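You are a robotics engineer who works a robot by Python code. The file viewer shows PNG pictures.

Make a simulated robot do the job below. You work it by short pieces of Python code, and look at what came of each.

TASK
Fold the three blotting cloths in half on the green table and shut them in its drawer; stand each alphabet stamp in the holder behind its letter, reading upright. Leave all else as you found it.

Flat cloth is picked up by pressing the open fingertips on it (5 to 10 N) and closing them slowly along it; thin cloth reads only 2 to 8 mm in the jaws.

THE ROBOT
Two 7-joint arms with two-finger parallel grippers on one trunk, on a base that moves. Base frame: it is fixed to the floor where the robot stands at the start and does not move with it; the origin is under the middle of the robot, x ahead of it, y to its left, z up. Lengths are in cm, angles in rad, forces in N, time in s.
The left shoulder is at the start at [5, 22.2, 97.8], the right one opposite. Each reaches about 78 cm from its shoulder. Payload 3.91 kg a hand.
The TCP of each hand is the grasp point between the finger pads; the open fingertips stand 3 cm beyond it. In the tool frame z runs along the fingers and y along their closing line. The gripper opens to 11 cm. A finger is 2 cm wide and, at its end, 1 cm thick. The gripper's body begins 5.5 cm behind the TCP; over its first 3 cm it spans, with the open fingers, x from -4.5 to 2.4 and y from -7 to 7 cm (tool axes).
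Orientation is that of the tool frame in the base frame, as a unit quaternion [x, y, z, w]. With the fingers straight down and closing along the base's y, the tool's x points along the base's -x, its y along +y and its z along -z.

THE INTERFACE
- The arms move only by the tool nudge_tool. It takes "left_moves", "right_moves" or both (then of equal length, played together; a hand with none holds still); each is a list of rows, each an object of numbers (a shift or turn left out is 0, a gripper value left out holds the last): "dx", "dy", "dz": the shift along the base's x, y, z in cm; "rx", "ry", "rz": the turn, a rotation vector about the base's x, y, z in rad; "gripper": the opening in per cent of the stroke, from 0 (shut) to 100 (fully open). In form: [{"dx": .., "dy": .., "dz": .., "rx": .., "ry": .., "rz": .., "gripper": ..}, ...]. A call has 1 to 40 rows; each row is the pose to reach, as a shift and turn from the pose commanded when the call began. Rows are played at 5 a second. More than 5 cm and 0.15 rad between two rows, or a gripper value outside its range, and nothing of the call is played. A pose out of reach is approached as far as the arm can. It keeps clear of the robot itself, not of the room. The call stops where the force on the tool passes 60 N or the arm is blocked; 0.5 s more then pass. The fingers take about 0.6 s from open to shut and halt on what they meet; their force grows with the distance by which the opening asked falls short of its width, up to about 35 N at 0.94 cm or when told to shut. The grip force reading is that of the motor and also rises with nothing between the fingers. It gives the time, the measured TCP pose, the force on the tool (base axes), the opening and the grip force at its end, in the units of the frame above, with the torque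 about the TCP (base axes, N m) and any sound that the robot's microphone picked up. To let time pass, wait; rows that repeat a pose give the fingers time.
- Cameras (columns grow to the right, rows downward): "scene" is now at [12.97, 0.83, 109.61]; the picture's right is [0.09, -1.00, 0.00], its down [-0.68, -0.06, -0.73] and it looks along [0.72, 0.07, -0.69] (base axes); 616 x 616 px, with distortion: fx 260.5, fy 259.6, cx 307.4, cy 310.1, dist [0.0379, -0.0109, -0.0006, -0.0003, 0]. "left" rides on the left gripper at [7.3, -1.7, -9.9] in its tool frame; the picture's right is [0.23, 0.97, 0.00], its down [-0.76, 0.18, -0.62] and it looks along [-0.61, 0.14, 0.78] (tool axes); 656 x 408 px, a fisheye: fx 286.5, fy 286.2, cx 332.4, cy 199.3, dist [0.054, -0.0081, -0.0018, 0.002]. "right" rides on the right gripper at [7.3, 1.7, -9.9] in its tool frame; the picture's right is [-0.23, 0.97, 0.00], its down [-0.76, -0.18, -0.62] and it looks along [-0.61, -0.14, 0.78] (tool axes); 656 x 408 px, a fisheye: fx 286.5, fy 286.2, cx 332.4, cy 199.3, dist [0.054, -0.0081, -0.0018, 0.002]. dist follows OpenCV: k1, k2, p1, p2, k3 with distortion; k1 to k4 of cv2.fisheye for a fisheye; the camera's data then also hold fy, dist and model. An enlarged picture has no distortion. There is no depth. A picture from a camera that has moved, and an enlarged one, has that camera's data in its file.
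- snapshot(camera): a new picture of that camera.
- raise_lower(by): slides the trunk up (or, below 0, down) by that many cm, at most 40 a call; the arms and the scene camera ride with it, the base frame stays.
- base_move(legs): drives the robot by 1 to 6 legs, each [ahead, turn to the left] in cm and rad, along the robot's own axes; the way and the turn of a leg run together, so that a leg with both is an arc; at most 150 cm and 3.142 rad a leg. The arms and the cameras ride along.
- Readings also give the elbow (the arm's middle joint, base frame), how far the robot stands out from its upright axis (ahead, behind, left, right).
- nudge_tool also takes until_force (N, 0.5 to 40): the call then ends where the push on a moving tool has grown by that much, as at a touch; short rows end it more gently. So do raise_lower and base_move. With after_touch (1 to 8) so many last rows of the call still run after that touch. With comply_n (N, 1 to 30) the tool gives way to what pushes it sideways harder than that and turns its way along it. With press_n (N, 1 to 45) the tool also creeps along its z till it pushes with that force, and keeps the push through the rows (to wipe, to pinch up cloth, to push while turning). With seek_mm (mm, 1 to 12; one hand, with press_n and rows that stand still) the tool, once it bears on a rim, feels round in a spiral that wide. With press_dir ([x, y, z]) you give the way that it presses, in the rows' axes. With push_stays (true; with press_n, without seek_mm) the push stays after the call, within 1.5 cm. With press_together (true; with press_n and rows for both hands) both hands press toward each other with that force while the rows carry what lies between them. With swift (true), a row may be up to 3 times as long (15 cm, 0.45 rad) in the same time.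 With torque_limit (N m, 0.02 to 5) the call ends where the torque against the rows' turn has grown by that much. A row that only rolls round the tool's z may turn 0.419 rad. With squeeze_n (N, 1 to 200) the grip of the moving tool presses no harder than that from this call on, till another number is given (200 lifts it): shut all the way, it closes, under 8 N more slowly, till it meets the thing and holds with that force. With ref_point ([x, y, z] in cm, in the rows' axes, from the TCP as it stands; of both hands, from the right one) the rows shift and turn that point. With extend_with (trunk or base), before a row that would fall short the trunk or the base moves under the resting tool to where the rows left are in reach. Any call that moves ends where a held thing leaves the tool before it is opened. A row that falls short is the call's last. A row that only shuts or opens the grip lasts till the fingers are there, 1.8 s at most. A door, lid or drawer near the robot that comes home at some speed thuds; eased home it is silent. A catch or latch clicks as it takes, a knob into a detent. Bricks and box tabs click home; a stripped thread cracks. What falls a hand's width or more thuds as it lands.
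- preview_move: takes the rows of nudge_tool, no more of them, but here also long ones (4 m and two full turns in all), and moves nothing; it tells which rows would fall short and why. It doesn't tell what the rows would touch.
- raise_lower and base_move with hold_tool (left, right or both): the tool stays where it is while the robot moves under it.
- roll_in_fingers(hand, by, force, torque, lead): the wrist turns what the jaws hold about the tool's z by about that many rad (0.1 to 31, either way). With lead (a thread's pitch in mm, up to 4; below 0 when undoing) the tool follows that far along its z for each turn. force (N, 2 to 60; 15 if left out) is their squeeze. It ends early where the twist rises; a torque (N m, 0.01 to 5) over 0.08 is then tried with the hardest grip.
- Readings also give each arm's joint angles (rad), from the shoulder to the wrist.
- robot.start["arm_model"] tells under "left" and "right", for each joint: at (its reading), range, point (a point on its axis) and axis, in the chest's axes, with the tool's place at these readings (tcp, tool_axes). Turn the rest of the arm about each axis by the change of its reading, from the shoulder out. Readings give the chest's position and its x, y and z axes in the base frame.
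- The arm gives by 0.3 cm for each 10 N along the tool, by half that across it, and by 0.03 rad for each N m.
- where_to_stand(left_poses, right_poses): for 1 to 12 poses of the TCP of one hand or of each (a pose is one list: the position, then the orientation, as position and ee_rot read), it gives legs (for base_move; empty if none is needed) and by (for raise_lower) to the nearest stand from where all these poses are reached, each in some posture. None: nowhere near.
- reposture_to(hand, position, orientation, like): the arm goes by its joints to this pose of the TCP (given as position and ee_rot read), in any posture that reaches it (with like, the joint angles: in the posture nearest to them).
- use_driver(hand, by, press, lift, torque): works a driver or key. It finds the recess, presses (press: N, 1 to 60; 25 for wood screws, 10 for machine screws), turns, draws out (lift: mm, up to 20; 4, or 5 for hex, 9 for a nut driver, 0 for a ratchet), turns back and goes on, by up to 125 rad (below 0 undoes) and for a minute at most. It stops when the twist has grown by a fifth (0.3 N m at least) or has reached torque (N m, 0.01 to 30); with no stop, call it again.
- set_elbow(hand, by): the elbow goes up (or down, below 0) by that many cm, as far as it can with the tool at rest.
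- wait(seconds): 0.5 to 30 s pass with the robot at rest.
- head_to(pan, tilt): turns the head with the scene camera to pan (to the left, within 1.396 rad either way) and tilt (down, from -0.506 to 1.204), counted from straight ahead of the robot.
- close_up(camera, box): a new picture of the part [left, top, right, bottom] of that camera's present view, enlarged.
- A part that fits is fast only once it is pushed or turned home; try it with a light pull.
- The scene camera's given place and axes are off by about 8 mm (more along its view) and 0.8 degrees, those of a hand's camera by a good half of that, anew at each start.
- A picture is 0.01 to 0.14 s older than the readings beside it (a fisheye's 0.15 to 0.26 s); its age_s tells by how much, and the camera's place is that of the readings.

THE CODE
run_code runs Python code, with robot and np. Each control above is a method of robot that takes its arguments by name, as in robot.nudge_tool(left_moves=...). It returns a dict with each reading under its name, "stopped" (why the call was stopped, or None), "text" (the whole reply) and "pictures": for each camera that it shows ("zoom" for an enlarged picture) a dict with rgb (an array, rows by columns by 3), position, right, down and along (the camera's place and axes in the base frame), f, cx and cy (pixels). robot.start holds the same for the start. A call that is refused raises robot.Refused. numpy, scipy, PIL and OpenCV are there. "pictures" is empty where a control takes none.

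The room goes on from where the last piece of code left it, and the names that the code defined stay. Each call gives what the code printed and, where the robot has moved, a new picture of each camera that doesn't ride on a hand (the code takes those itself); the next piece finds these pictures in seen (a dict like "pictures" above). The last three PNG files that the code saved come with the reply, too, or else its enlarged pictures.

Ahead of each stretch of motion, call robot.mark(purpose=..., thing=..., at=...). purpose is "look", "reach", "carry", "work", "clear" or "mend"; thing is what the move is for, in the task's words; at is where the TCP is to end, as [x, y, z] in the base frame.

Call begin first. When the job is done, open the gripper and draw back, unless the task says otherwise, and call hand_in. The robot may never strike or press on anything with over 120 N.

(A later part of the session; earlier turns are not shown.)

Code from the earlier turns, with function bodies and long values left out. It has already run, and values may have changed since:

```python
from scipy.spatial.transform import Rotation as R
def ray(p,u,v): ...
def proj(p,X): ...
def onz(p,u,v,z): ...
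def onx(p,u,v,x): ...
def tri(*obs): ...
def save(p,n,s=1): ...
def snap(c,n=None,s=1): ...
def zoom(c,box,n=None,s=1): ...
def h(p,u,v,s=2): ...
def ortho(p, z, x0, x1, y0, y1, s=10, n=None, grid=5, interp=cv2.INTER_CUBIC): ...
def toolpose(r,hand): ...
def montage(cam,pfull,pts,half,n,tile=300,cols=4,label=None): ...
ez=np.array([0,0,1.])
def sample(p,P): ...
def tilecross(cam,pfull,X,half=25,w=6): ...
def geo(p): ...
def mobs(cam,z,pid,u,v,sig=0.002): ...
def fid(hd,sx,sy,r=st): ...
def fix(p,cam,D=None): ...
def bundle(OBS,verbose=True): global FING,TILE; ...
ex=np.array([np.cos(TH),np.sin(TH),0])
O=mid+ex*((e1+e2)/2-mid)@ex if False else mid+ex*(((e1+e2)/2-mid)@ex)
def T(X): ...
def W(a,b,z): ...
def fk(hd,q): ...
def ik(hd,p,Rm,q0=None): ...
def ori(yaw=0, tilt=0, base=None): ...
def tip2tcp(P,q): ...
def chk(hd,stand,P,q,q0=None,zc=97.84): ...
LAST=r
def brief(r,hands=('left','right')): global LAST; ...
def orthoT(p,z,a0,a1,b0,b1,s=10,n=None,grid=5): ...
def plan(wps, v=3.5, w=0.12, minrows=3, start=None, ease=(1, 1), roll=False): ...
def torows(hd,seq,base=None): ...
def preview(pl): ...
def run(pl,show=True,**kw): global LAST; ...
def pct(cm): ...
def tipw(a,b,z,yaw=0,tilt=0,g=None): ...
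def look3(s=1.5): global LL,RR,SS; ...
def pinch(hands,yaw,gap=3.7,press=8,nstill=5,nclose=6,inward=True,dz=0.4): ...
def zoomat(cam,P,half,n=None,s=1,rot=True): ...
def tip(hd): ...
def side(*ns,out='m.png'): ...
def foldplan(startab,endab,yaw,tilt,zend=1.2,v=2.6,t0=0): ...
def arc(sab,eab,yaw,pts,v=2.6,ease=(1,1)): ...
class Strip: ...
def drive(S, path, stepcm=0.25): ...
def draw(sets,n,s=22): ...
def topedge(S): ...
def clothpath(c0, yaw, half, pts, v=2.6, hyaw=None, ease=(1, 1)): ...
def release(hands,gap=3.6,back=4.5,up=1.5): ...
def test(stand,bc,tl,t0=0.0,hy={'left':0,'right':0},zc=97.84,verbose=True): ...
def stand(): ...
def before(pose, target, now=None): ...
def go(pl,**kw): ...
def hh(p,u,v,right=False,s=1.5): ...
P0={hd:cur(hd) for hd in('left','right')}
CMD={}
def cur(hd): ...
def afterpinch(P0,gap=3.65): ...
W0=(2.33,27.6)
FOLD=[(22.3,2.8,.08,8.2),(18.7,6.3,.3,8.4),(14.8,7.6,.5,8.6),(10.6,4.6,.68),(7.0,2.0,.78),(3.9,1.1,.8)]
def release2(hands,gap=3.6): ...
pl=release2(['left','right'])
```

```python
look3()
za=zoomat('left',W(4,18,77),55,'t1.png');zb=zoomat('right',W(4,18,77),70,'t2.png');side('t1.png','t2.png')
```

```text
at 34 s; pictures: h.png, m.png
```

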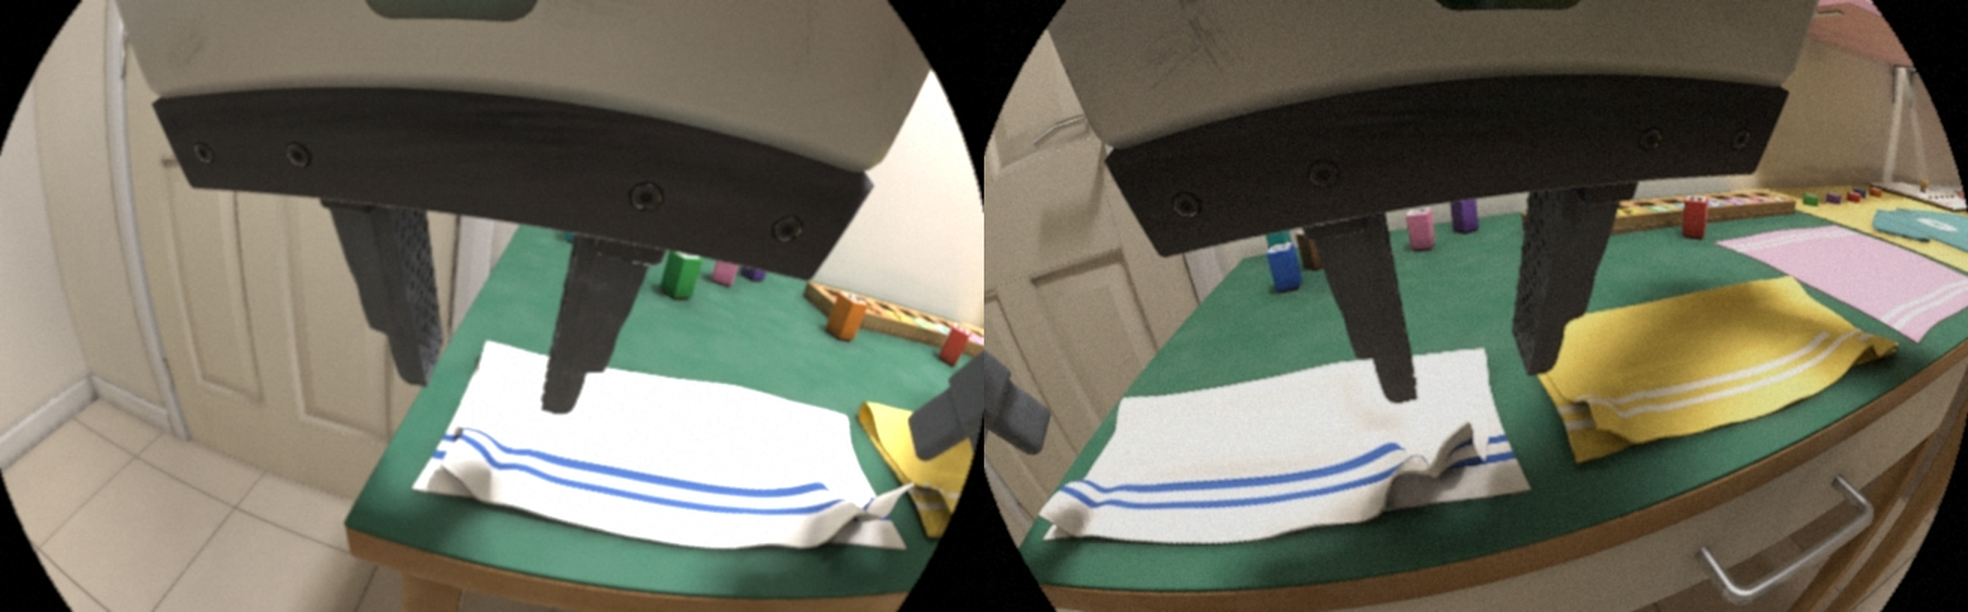

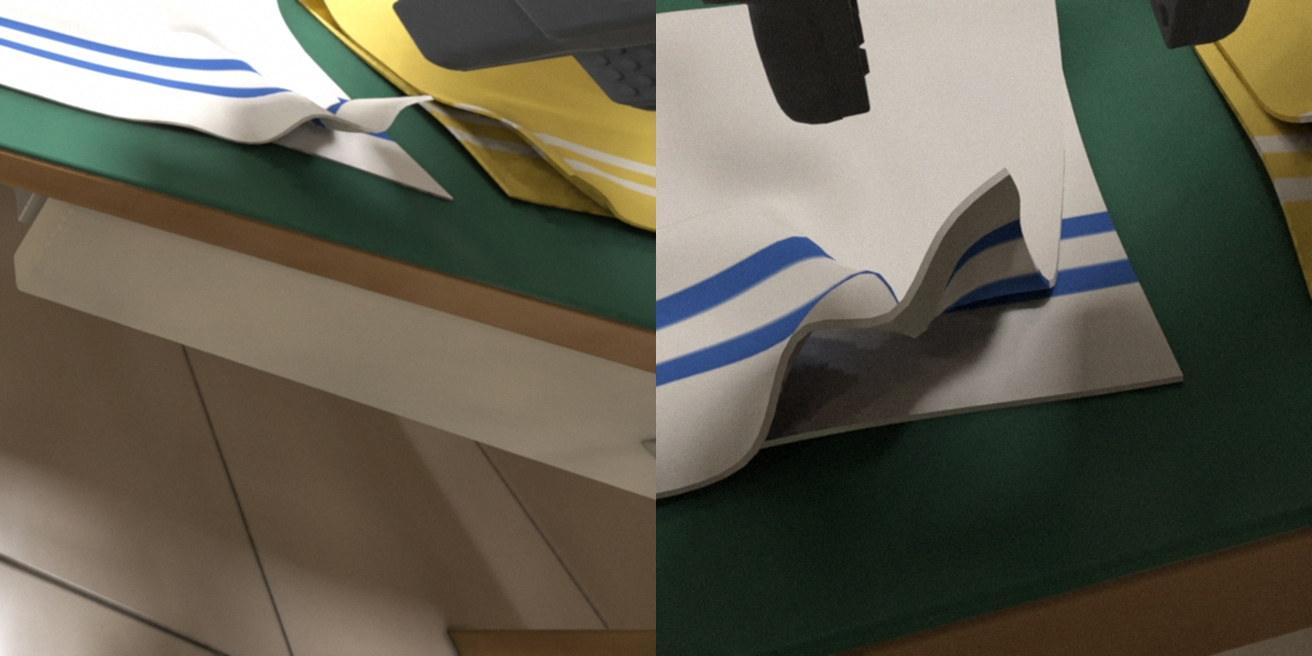

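```python
def rz(p,u,v,s=1): 
    H,Wd=p['rgb'].shape[:2];return (p,Wd-1-((u+.5)/s-.5),H-1-((v+.5)/s-.5))
for nm,a,b in(('corner',(432,97),(350,170)),('bottom',(452,199),(526,378)),('valley',(345,128),(258,332)),('ridge',(312,112),(150,325))):
    X,e=tri(rz(za,*a),rz(zb,*b));print(nm,T(X),e)
print(T(onz(*rz(zb,398,285),76.7)))
```

```text
corner [ 3.52 17.47 79.68] [0.05, 0.05]
bottom [ 2.58 15.37 75.99] [0.07, 0.07]
valley [ 3.21 19.12 77.49] [0.1, 0.1]
ridge [ 3.16 20.56 78.04] [0.04, 0.04]
[ 4.14 16.88 76.7 ]
at 34 s; pictures: none, as the robot has not moved
```

```python
pl=plan({'right':[tipw(7.5,18.4,81.8,0,.3,pct(1.3)),tipw(9.3,18.8,78.8,0,.2,0),tipw(8.2,18.6,77.1,0,.2),tipw(5.5,17.9,76.9,0,.2),tipw(2.2,16.4,76.85,0,.2),tipw(1.0,15.9,78.5,0,.2),tipw(2,15.5,82.5,0,.25)]},v=1.8)
print(len(pl['right']))
robot.mark(purpose='mend',thing='white blotting cloth',at=list(pl['right'][-1][0]))
r=go(pl);look3()
za=zoomat('left',W(4,18,77),55,'t1.png');zb=zoomat('right',W(4,18,77),70,'t2.png');side('t1.png','t2.png')
```

```text
16
t 38.0 stopped None
right tcpT [ 1.25 15.54 85.42] tipT [ 1.99 15.52 82.51] F [2.6, -0.6, -1.4] gap 0.0 gf 27.3 q [ 1.85  0.   -1.58  1.91 -1.51  1.62 -0.94]
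chestT [-26.44   0.68  97.98] phi 0.297 [35.81, 4.05, 0.403]
at 38 s; pictures: scene, h.png, m.png
```

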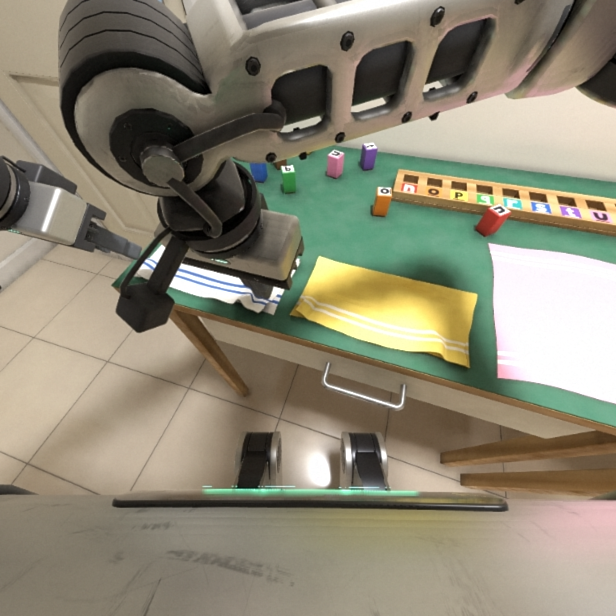

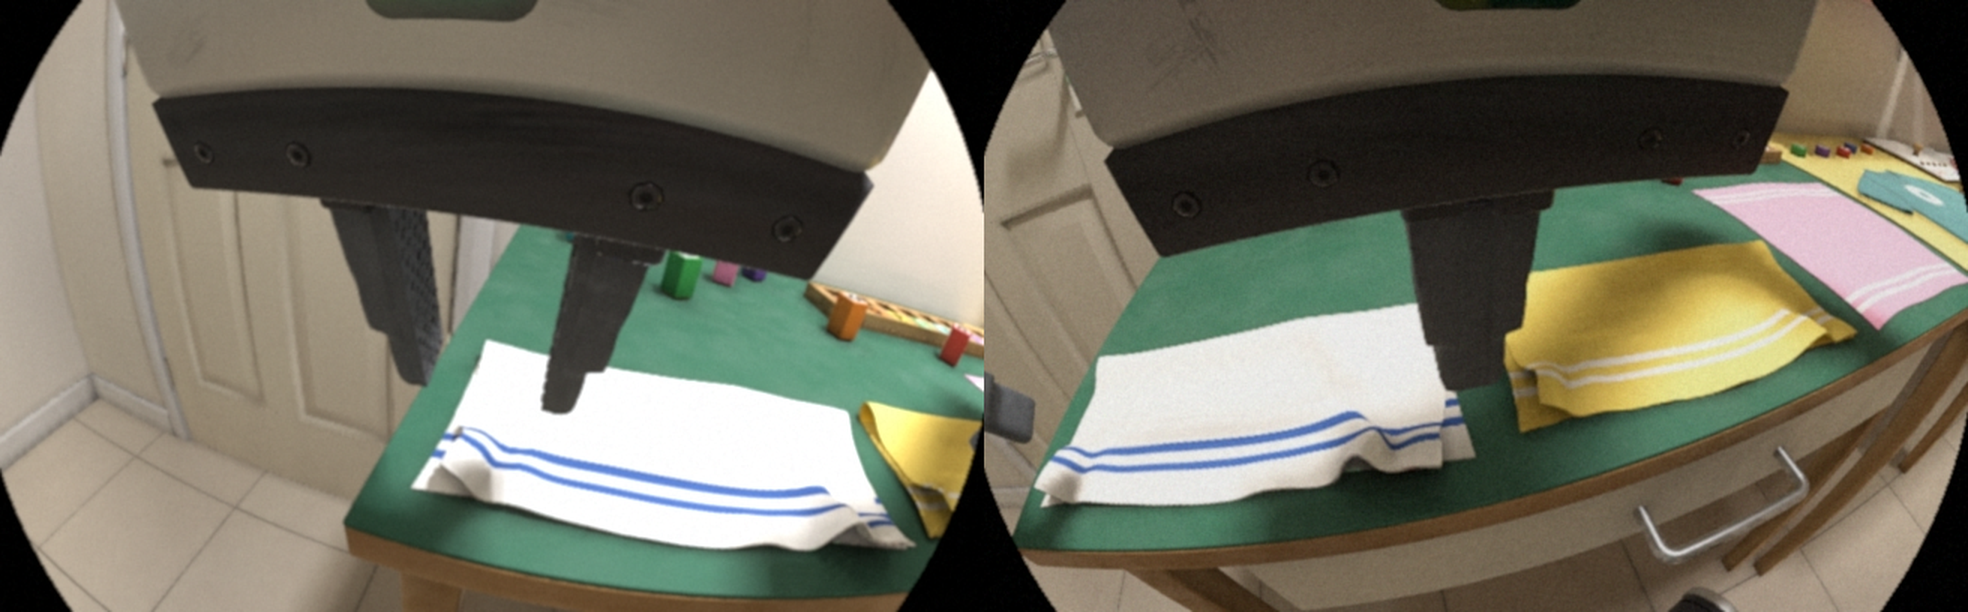

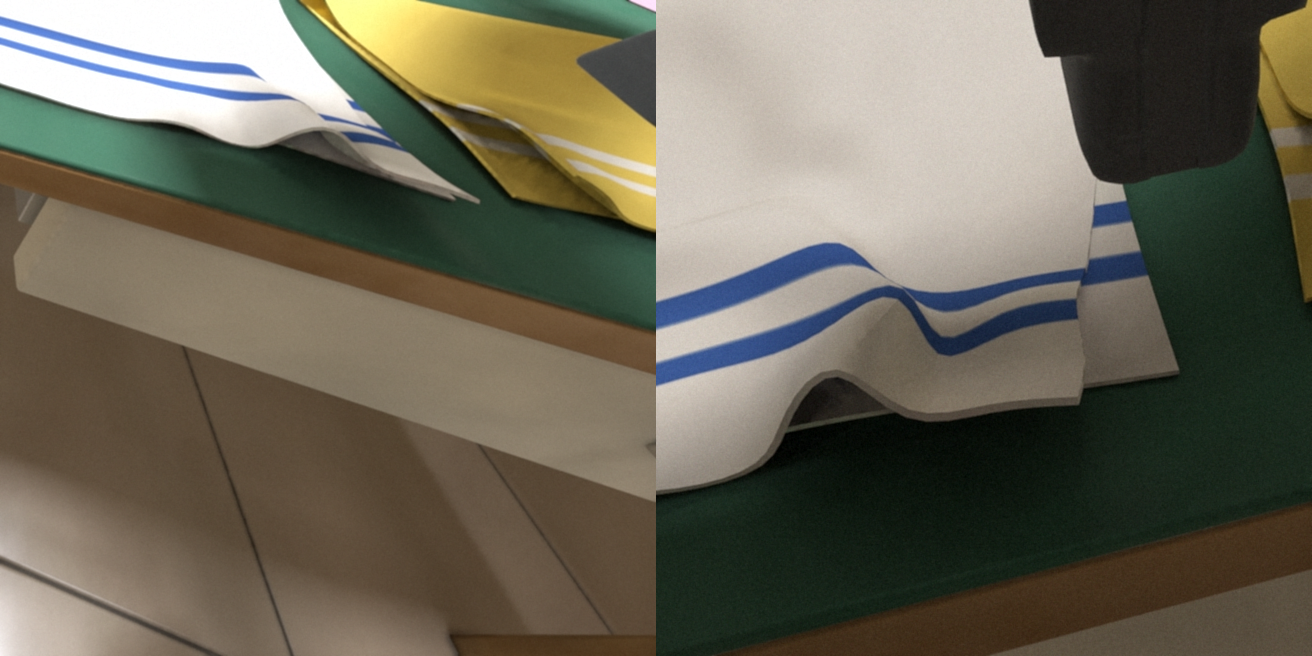

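```python
for sd in((-34.1,3.0,-.3),(-33,2.9,-.38)):
  for hd,sg in(('left',1),('right',-1)):
    q0=None
    for a,z,t,hb in((17,84,.5,8.4),(6.3,77.5,1.05,8.7),(3.5,79.5,.95,10.3)):
        q=ori(0,t);q0,e,pts=chk(hd,sd,tip2tcp(W(a,-27.6+sg*hb,z),q),q,q0);print(sd,hd,a,q0,round(e,2),pts[5])
tg=(-26.44,.68,-.3)
wl=before(tipw(21,-18,83.5,0,0.1,pct(3.6)),tg);wr=before(tipw(21,-37,83.5,-.15,0.1,pct(3.6)),tg)
print(T(wl[0]),T(wr[0]))
pl=plan({'left':[wl],'right':[wr]})
robot.mark(purpose='reach',thing='pink blotting cloth',at=list(W(26.2,-18,80)))
r=go(pl)
r=robot.base_move(legs=[[0,-.6]]);brief(r)
look3()
```

```text
(-34.1, 3.0, -0.3) left 17 [ 1.79 -0.1  -1.7   1.14  1.33 -1.51  1.55] 0.0 [45.3  -9.22  5.47]
(-34.1, 3.0, -0.3) left 6.3 [ 1.72 -0.33 -1.99  1.59  0.89 -1.78  2.28] 0.0 [ 26.84 -14.62  -9.39]
(-34.1, 3.0, -0.3) left 3.5 [ 1.75 -0.28 -1.87  1.72  0.98 -1.84  2.28] 0.0 [ 24.82 -13.57  -5.54]
(-34.1, 3.0, -0.3) right 17 [ 1.63  0.8  -1.48  1.49 -1.74  1.25 -2.72] 0.0 [ 50.27 -25.27   5.47]
(-34.1, 3.0, -0.3) right 6.3 [ 1.16  1.38 -1.49  2.21 -2.77  0.6  -2.  ] 0.0 [ 31.98 -31.25  -9.4 ]
(-34.1, 3.0, -0.3) right 3.5 [ 1.24  1.49 -1.45  2.26 -2.39  0.65 -2.29] 0.0 [ 30.91 -33.25  -5.55]
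(-33, 2.9, -0.38) left 17 [ 1.79  0.02 -1.68  1.3   1.31 -1.57  1.65] 0.0 [44.83 -5.88  5.47]
(-33, 2.9, -0.38) left 6.3 [ 1.7  -0.27 -1.98  1.67  0.9  -1.86  2.34] 0.0 [ 26.86 -12.74  -9.39]
(-33, 2.9, -0.38) left 3.5 [ 1.73 -0.22 -1.86  1.79  1.   -1.92  2.35] 0.0 [ 24.77 -11.85  -5.54]
(-33, 2.9, -0.38) right 17 [ 1.63  0.7  -1.48  1.45 -1.73  1.24 -2.74] 0.0 [ 51.07 -21.49   5.47]
(-33, 2.9, -0.38) right 6.3 [ 1.09  1.28 -1.39  2.18 -2.7   0.62 -2.1 ] 0.0 [ 33.31 -28.91  -9.4 ]
(-33, 2.9, -0.38) right 3.5 [ 1.19  1.39 -1.38  2.23 -2.36  0.68 -2.34] 0.0 [ 32.41 -30.99  -5.55]
[23.05 11.71 86.49] [33.7  -3.97 86.49]
t 41.3 stopped None
left tcpT [23.08 11.69 86.46] tipT [23.32 11.87 83.47] F [-0.4, 1.4, -1.0] gap 3.61 gf 0.1 q [ 1.74  0.   -1.58  1.11  1.63 -1.63  1.41]
right tcpT [33.78 -4.   86.43] tipT [34.05 -3.87 83.45] F [1.1, 0.1, -2.5] gap 3.59 gf 0.1 q [ 1.73  0.62 -1.59  1.25 -1.52  1.59 -2.66]
chestT [-26.44   0.68  97.89] phi 0.297 [35.81, 4.05, 0.403]
t 43.6 stopped None
left tcpT [ 20.5 -18.4  86.5] tipT [ 20.8  -18.4   83.52] F [-0.5, 1.1, 1.2] gap 3.61 gf 0.1 q [ 1.74  0.01 -1.57  1.11  1.63 -1.63  1.4 ]
right tcpT [ 20.41 -37.35  86.45] tipT [ 20.71 -37.41  83.47] F [1.4, -0.7, -2.3] gap 3.59 gf 0.1 q [ 1.73  0.61 -1.59  1.25 -1.52  1.59 -2.65]
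chestT [-26.49   0.65  97.89] phi -0.307 [35.63, 4.05, -0.201]
at 44 s; pictures: scene, h.png
```

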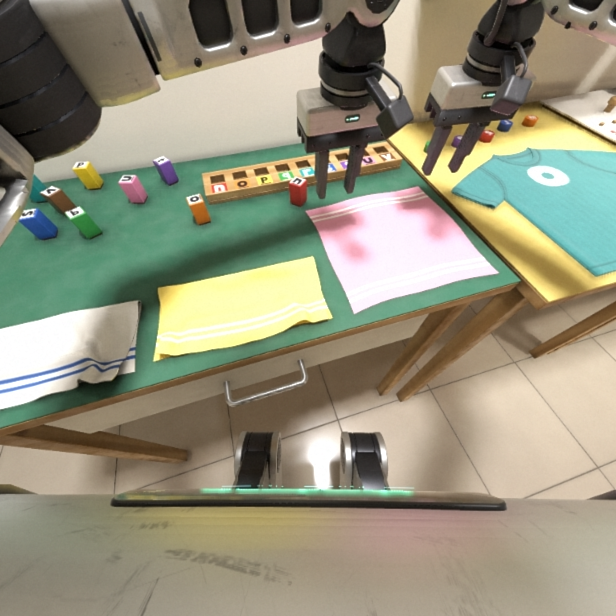

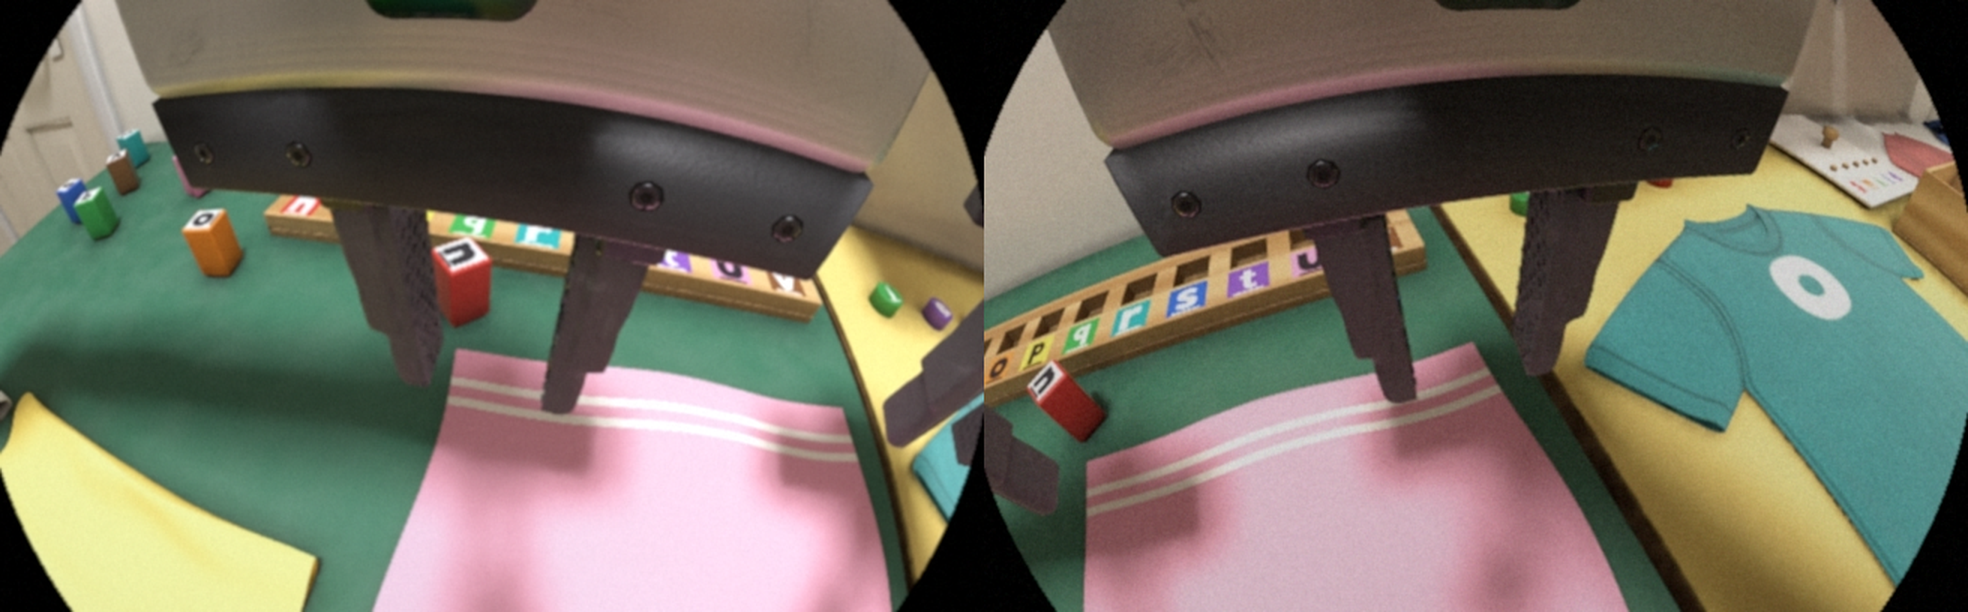

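```python
X,e=tri(hh(LL,457,350),hh(RR,1087,462,True),(SS,306,211));print('pFL',T(X),e)
X,e=tri(hh(LL,842,409),hh(RR,1475,344,True),(SS,419,187));print('pFR',T(X),e)
print(T(onz(SS,353,312,76.2)),T(onz(SS,499,273,76.2)))
HY={'left':0,'right':-.1}
pl=plan({'left':[tipw(25,-18.1,79.5,0,.02),tipw(26.15,-18.1,76.8)],'right':[tipw(25,-37.05,79.5,-.1,.02),tipw(26.2,-37.05,76.8,-.1)]})
robot.mark(purpose='reach',thing='pink blotting cloth',at=list(pl['left'][-1][0]))
r=go(pl)
P0={hd:cur(hd) for hd in('left','right')}
robot.mark(purpose='work',thing='pink blotting cloth',at=list(W(26.2,-19.7,79.1)))
r=pinch(['left','right'],0,gap=3.65,nstill=4);afterpinch(P0)
look3()
zoomat('left',tip('left'),60,'t1.png');zoomat('right',tip('right'),60,'t2.png');side('t1.png','t2.png')
```

```text
pFL [ 27.17 -15.4   76.14] [0.05, 0.09, 0.08]
pFR [ 27.44 -40.38  75.93] [0.12, 0.18, 0.07]
[  2.47 -15.13  76.2 ] [  2.35 -40.06  76.2 ]
t 45.1 stopped None
left tcpT [ 26.15 -18.12  79.8 ] tipT [ 26.14 -18.11  76.8 ] F [0.3, 1.7, 1.8] gap 3.61 gf 0.0 q [ 1.59 -0.1  -1.59  0.7   1.6  -1.58  1.11]
right tcpT [ 26.2  -37.01  79.81] tipT [ 26.19 -37.01  76.81] F [0.5, 0.3, 0.0] gap 3.59 gf 0.1 q [ 1.6   0.29 -1.62  0.67 -1.52  1.57 -2.97]
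chestT [-26.48   0.66  97.89] phi -0.308 [35.63, 4.06, -0.203]
t 47.8 stopped None
left tcpT [ 26.16 -19.49  79.14] tipT [ 26.18 -19.48  76.14] F [-2.5, 6.7, 8.0] gap 0.27 gf 5.4 q [ 1.58 -0.18 -1.58  0.56  1.58 -1.57  1.06]
right tcpT [ 26.29 -35.75  79.09] tipT [ 26.29 -35.77  76.09] F [2.5, -7.7, 8.3] gap 0.38 gf 6.0 q [ 1.59  0.27 -1.62  0.69 -1.53  1.56 -2.93]
chestT [-26.58   0.7   97.89] phi -0.308 [35.63, 4.05, -0.203]
at 48 s; pictures: scene, h.png, m.png
```

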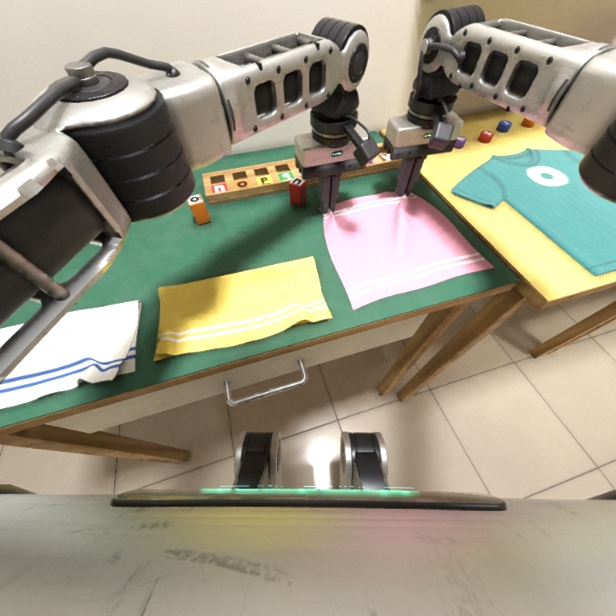

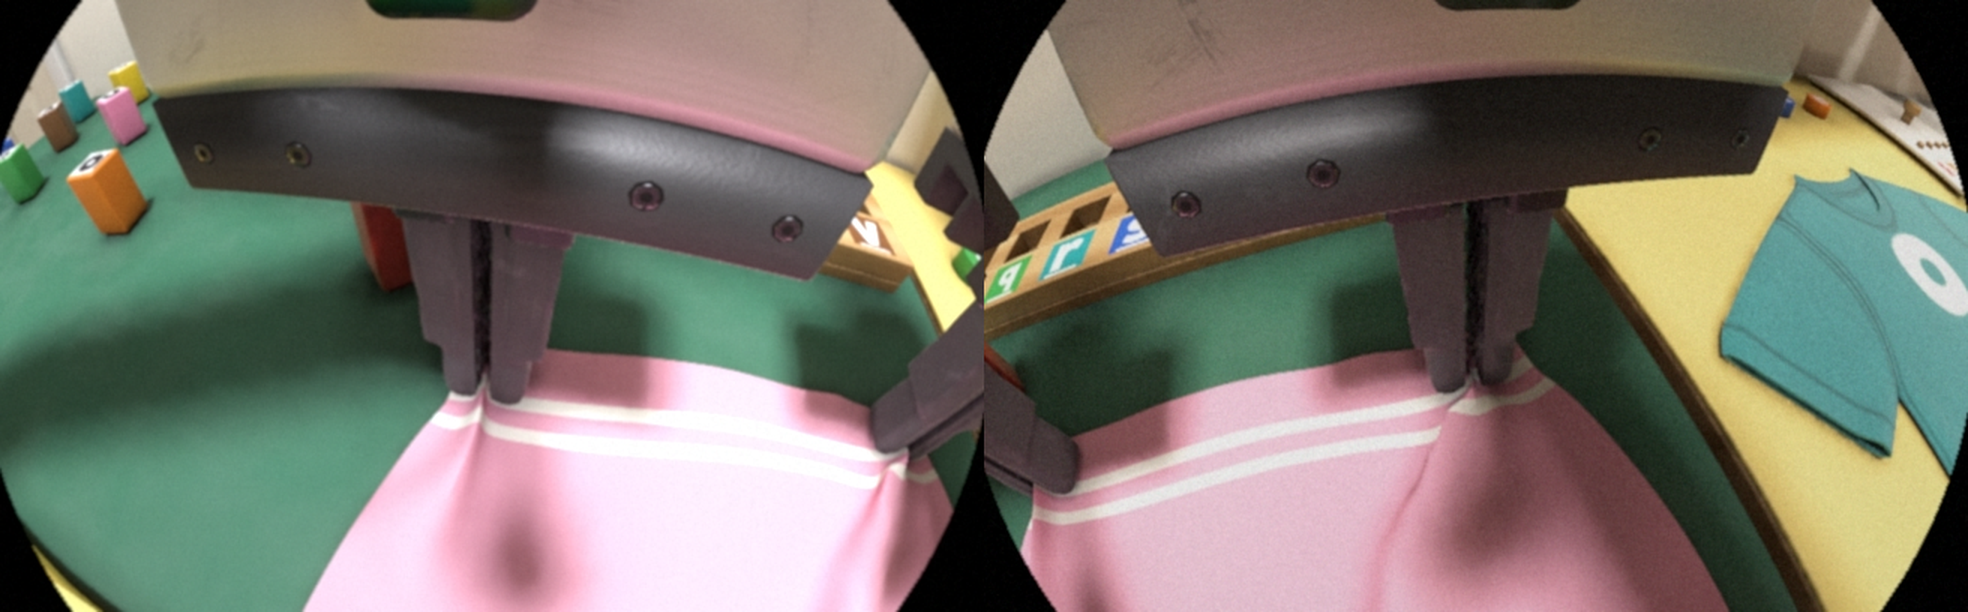

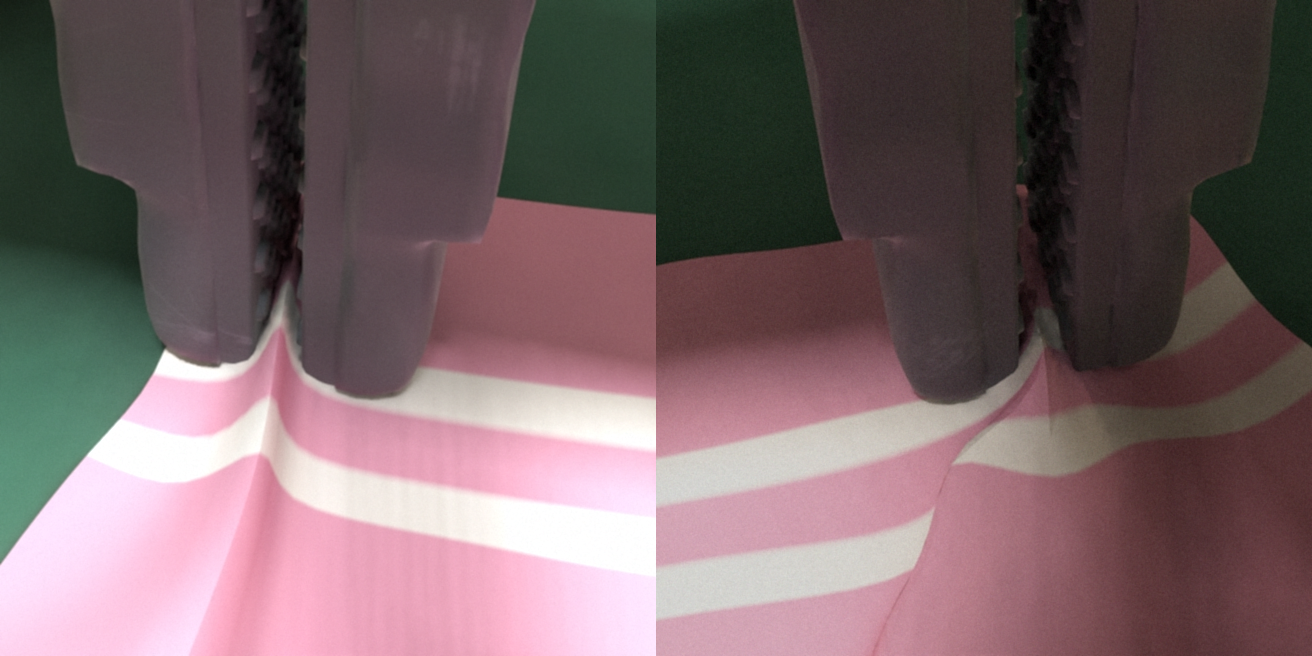

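```python
print(T(onz(SS,353,309,76.2)),T(onz(SS,495,267,76.2)))
PK0=(2.9,-27.6)
FOLDP=[(21.8,2.8,.08,8.1),(18.3,6.3,.3,8.3),(14.5,7.6,.5,8.45),(10.4,4.6,.68),(6.9,2.0,.8),(3.9,1.1,.84)]
pl=clothpath(PK0,0,8.55,FOLDP,hyaw=HY)
print(len(pl['left']),preview(pl))
```

```text
[  2.93 -15.33  76.2 ] [  3.59 -40.37  76.2 ]
13 every row is in reach
at 48 s; pictures: scene
```

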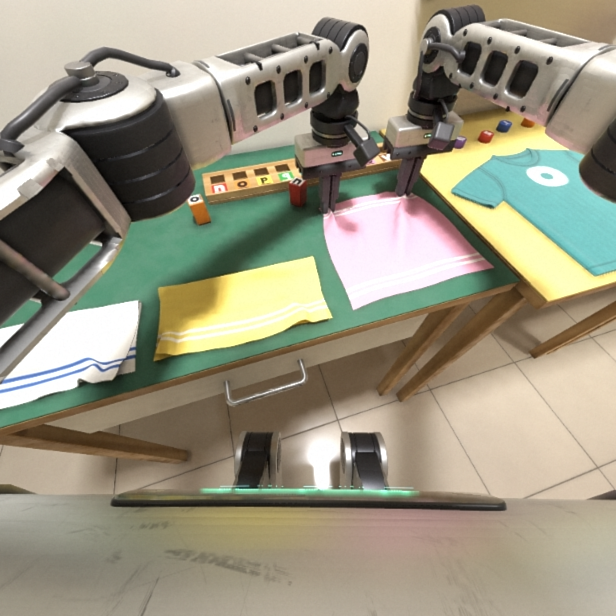

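```python
pl=clothpath((2.95,-27.75),0.02,8.55,FOLDP,hyaw={'left':-.02,'right':-.11})
robot.mark(purpose='work',thing='pink blotting cloth',at=list(pl['left'][-1][0]))
r=go(pl);look3()
zoomat('left',tip('left'),100,'t1.png');zoomat('right',tip('right'),100,'t2.png');side('t1.png','t2.png')
```

```text
t 50.9 stopped None
left tcpT [  4.37 -19.15  79.33] tipT [  6.63 -19.18  77.35] F [1.1, -3.0, -1.0] gap 0.29 gf 4.9 q [ 1.76 -0.32 -1.87  1.78  1.1  -1.81  2.41]
right tcpT [  4.76 -35.77  79.38] tipT [  6.99 -35.94  77.39] F [1.3, 2.4, -1.0] gap 0.21 gf 34.8 q [ 1.4   1.46 -1.67  2.45 -2.53  0.89 -2.03]
chestT [-26.48   0.66  97.89] phi -0.308 [35.63, 4.06, -0.203]
at 51 s; pictures: scene, h.png, m.png
```

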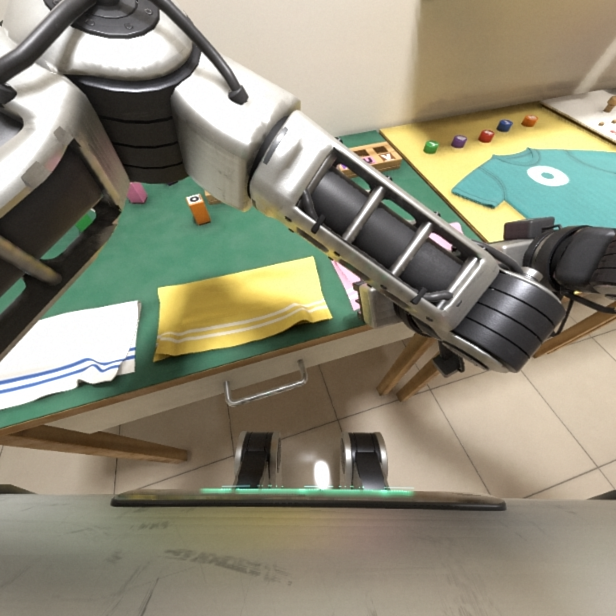

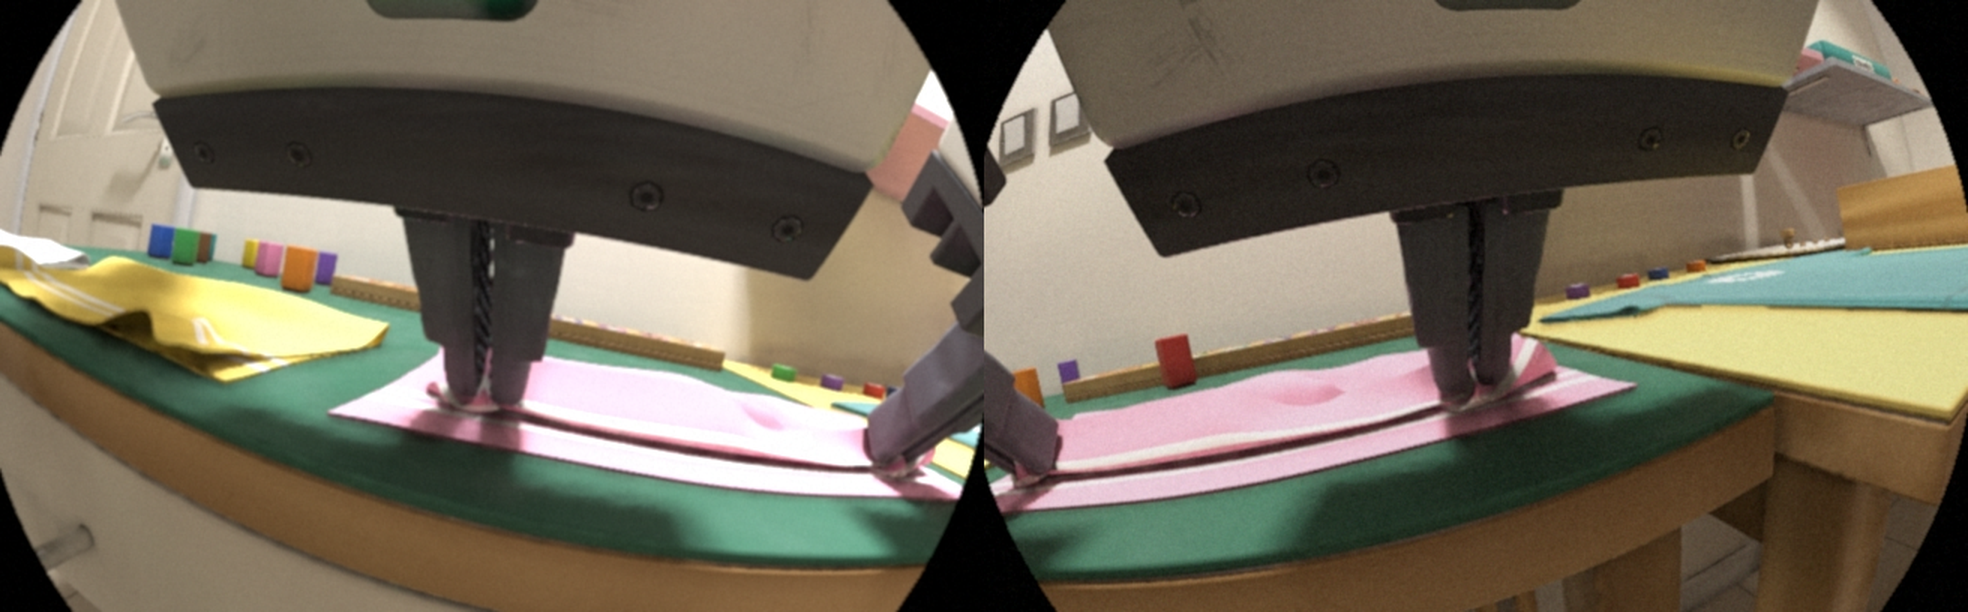

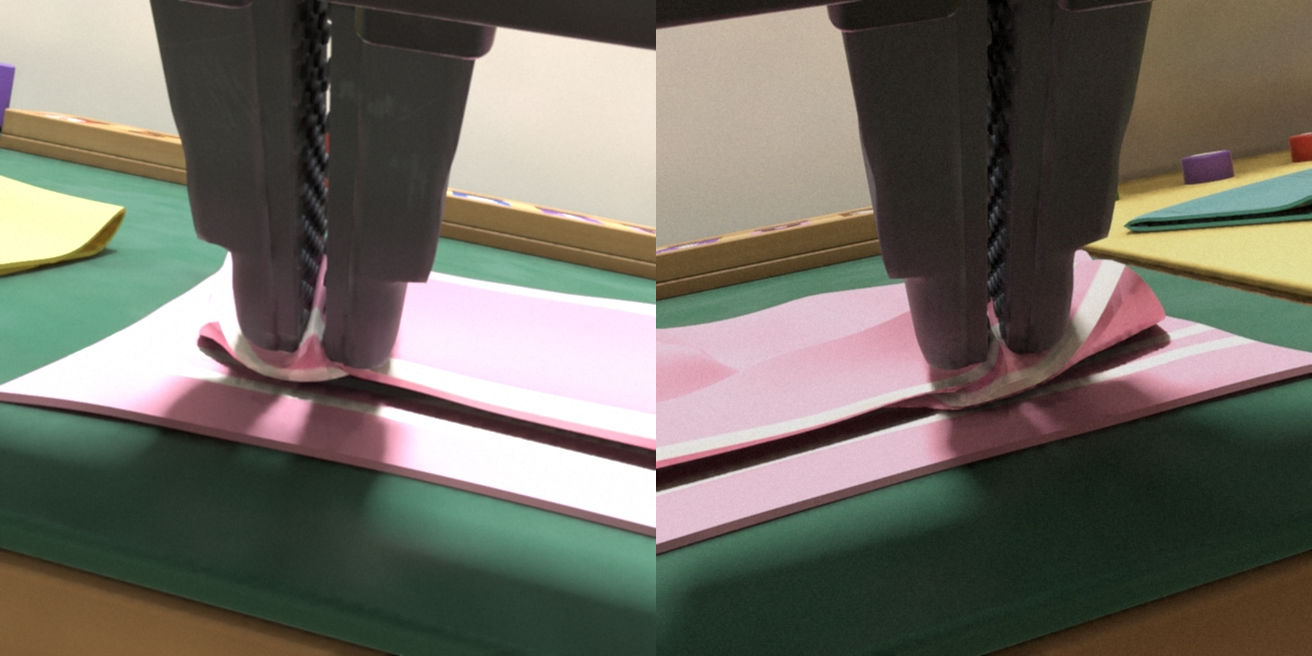

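```python
pl=release2(['left','right'])
robot.mark(purpose='clear',thing='pink blotting cloth',at=list(pl['left'][-1][0]))
r=go(pl);look3()
```

```text
t 52.9 stopped None
left tcpT [  2.18 -17.47  84.89] tipT [  3.65 -17.48  82.28] F [-0.4, 0.6, -2.0] gap 3.59 gf 0.0 q [ 1.84 -0.15 -1.63  1.84  1.42 -1.74  2.27]
right tcpT [  2.41 -37.45  84.77] tipT [  3.88 -37.58  82.16] F [1.6, -0.6, -2.7] gap 3.59 gf 0.1 q [ 1.62  1.43 -1.48  2.35 -1.81  1.28 -2.4 ]
chestT [-26.49   0.64  97.86] phi -0.308 [35.63, 4.06, -0.203]
at 53 s; pictures: scene, h.png
```

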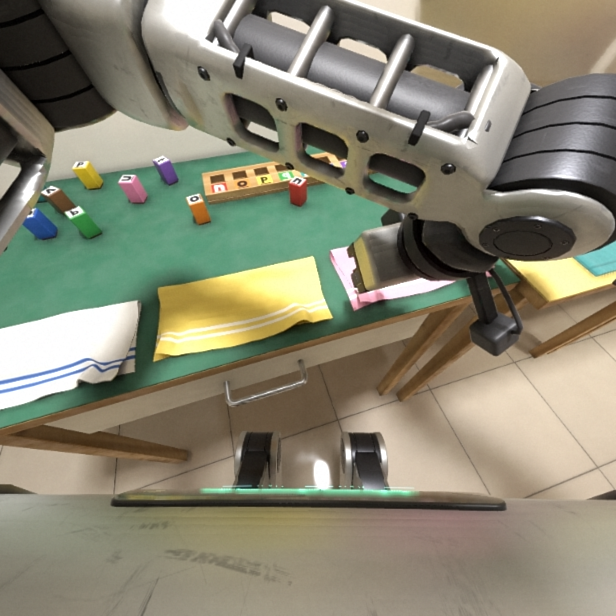

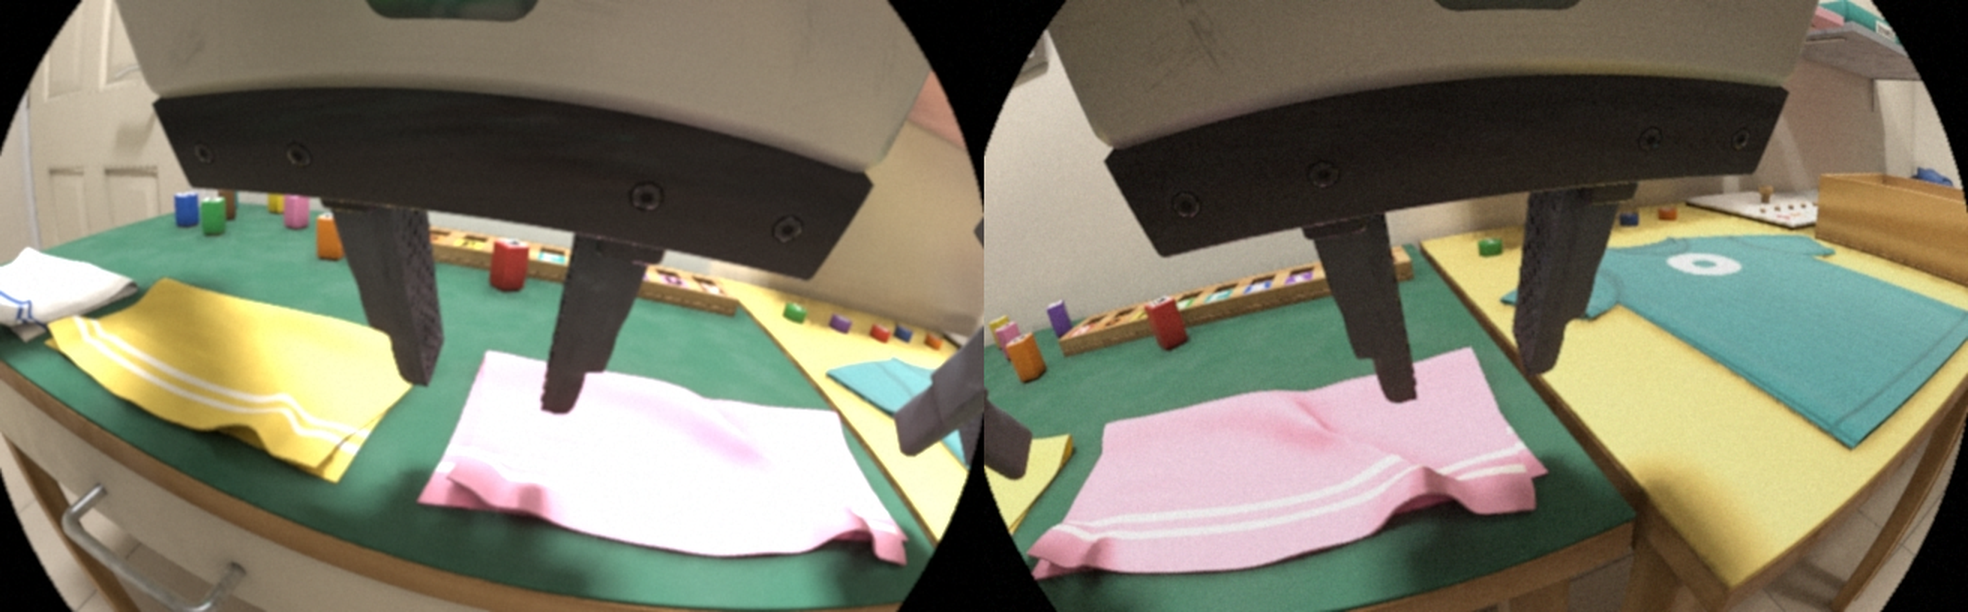

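```python
za=zoomat('left',W(7,-27,76.5),150);zb=zoomat('right',W(7,-29,76.5),170)
orthoT(za,76.4,-2,19,-44,-12,25,'t1.png',grid=2);orthoT(zb,76.4,-2,19,-44,-12,25,'t2.png',grid=2);side('t1.png','t2.png')
for nm,a,b in(('topR',(905,562),(1534,507)),('botR',(907,540),(1546,472)),('topL',(447,478),(1029,552)),('botL',(418,501),(1035,578))):
    X,e=tri(hh(LL,*a),hh(RR,*b,True));print(nm,T(X),e)
```

```text
topR [  2.13 -39.14  76.05] [0.05, 0.05]
botR [  3.66 -40.38  76.07] [0.0, 0.0]
topL [  3.06 -16.53  77.51] [0.02, 0.02]
botL [  3.02 -15.41  75.78] [0.03, 0.03]
at 53 s; pictures: m.png
```

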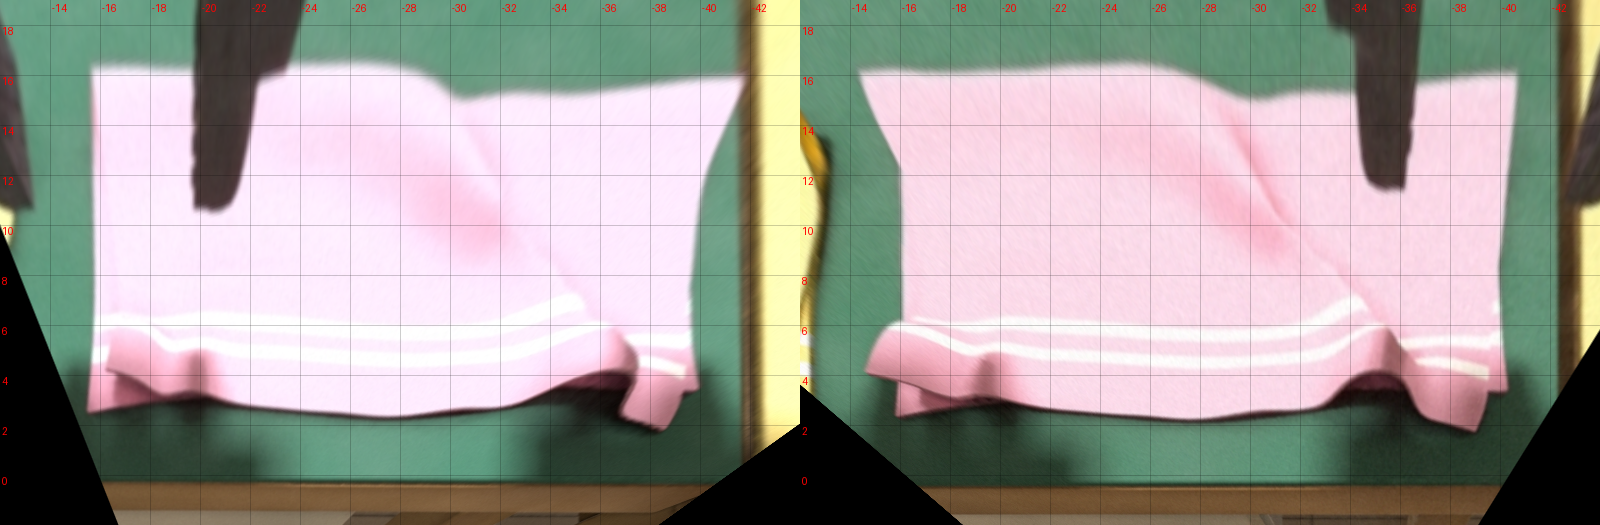

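```python
def hori(psi,roll):
    # fingers forward, pitched down by psi, rolled about the finger axis
    q=ori(0,np.pi/2-psi);return q*R.from_rotvec([0,0,roll])
QH=hori(0.52,-np.pi/2)
print('tool x',T(O+QH.apply([1,0,0])),'y',T(O+QH.apply([0,1,0])),'z',T(O+QH.apply([0,0,1])))
BAR=W(-2.93,0,68.6);fz=QH.apply([0,0,1])
q0=LAST['left_joint angles']
for d in(0,-18.5):
    q0,e,pts=chk('left',(-57,1.3,0),BAR-1.7*fz+d*ex,QH,q0);print(q0,e,pts[3],pts[5])
robot.mark(purpose='reach',thing='drawer',at=list(BAR-1.7*fz))
r=robot.base_move(legs=[[-4,.308],[-27,0]]);brief(r)
look3()
zz=zoomat('scene',W(8,0,76),150,'m.png',2)
```

```text
tool x [ 0. -1. -0.] y [-0.5   0.   -0.87] z [ 0.87  0.   -0.5 ]
[ 0.85  0.2  -1.37  1.62 -0.16 -1.38  2.97] 0.0005929612660202563 [ 27.54  26.27 -19.12] [ 36.11  -1.29 -18.95]
[ 0.55  0.22 -1.54  2.1  -0.51 -1.83  2.97] 0.00011280226381018905 [ 20.56  26.77 -25.05] [ 17.61  -1.29 -18.95]
t 55.9 stopped None
left tcpT [-24.61  -7.38  84.92] tipT [-23.19  -6.94  82.31] F [-1.4, 0.3, -1.3] gap 3.59 gf 0.1 q [ 1.85 -0.15 -1.63  1.84  1.42 -1.74  2.27]
right tcpT [-18.39 -26.39  84.79] tipT [-16.96 -26.07  82.17] F [2.5, 0.3, -2.6] gap 3.59 gf 0.0 q [ 1.62  1.43 -1.48  2.35 -1.8   1.28 -2.4 ]
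chestT [-57.4    1.3   97.87] phi -0.002 [4.72, 1.56, 0.105]
at 56 s; pictures: scene, h.png, m.png
```

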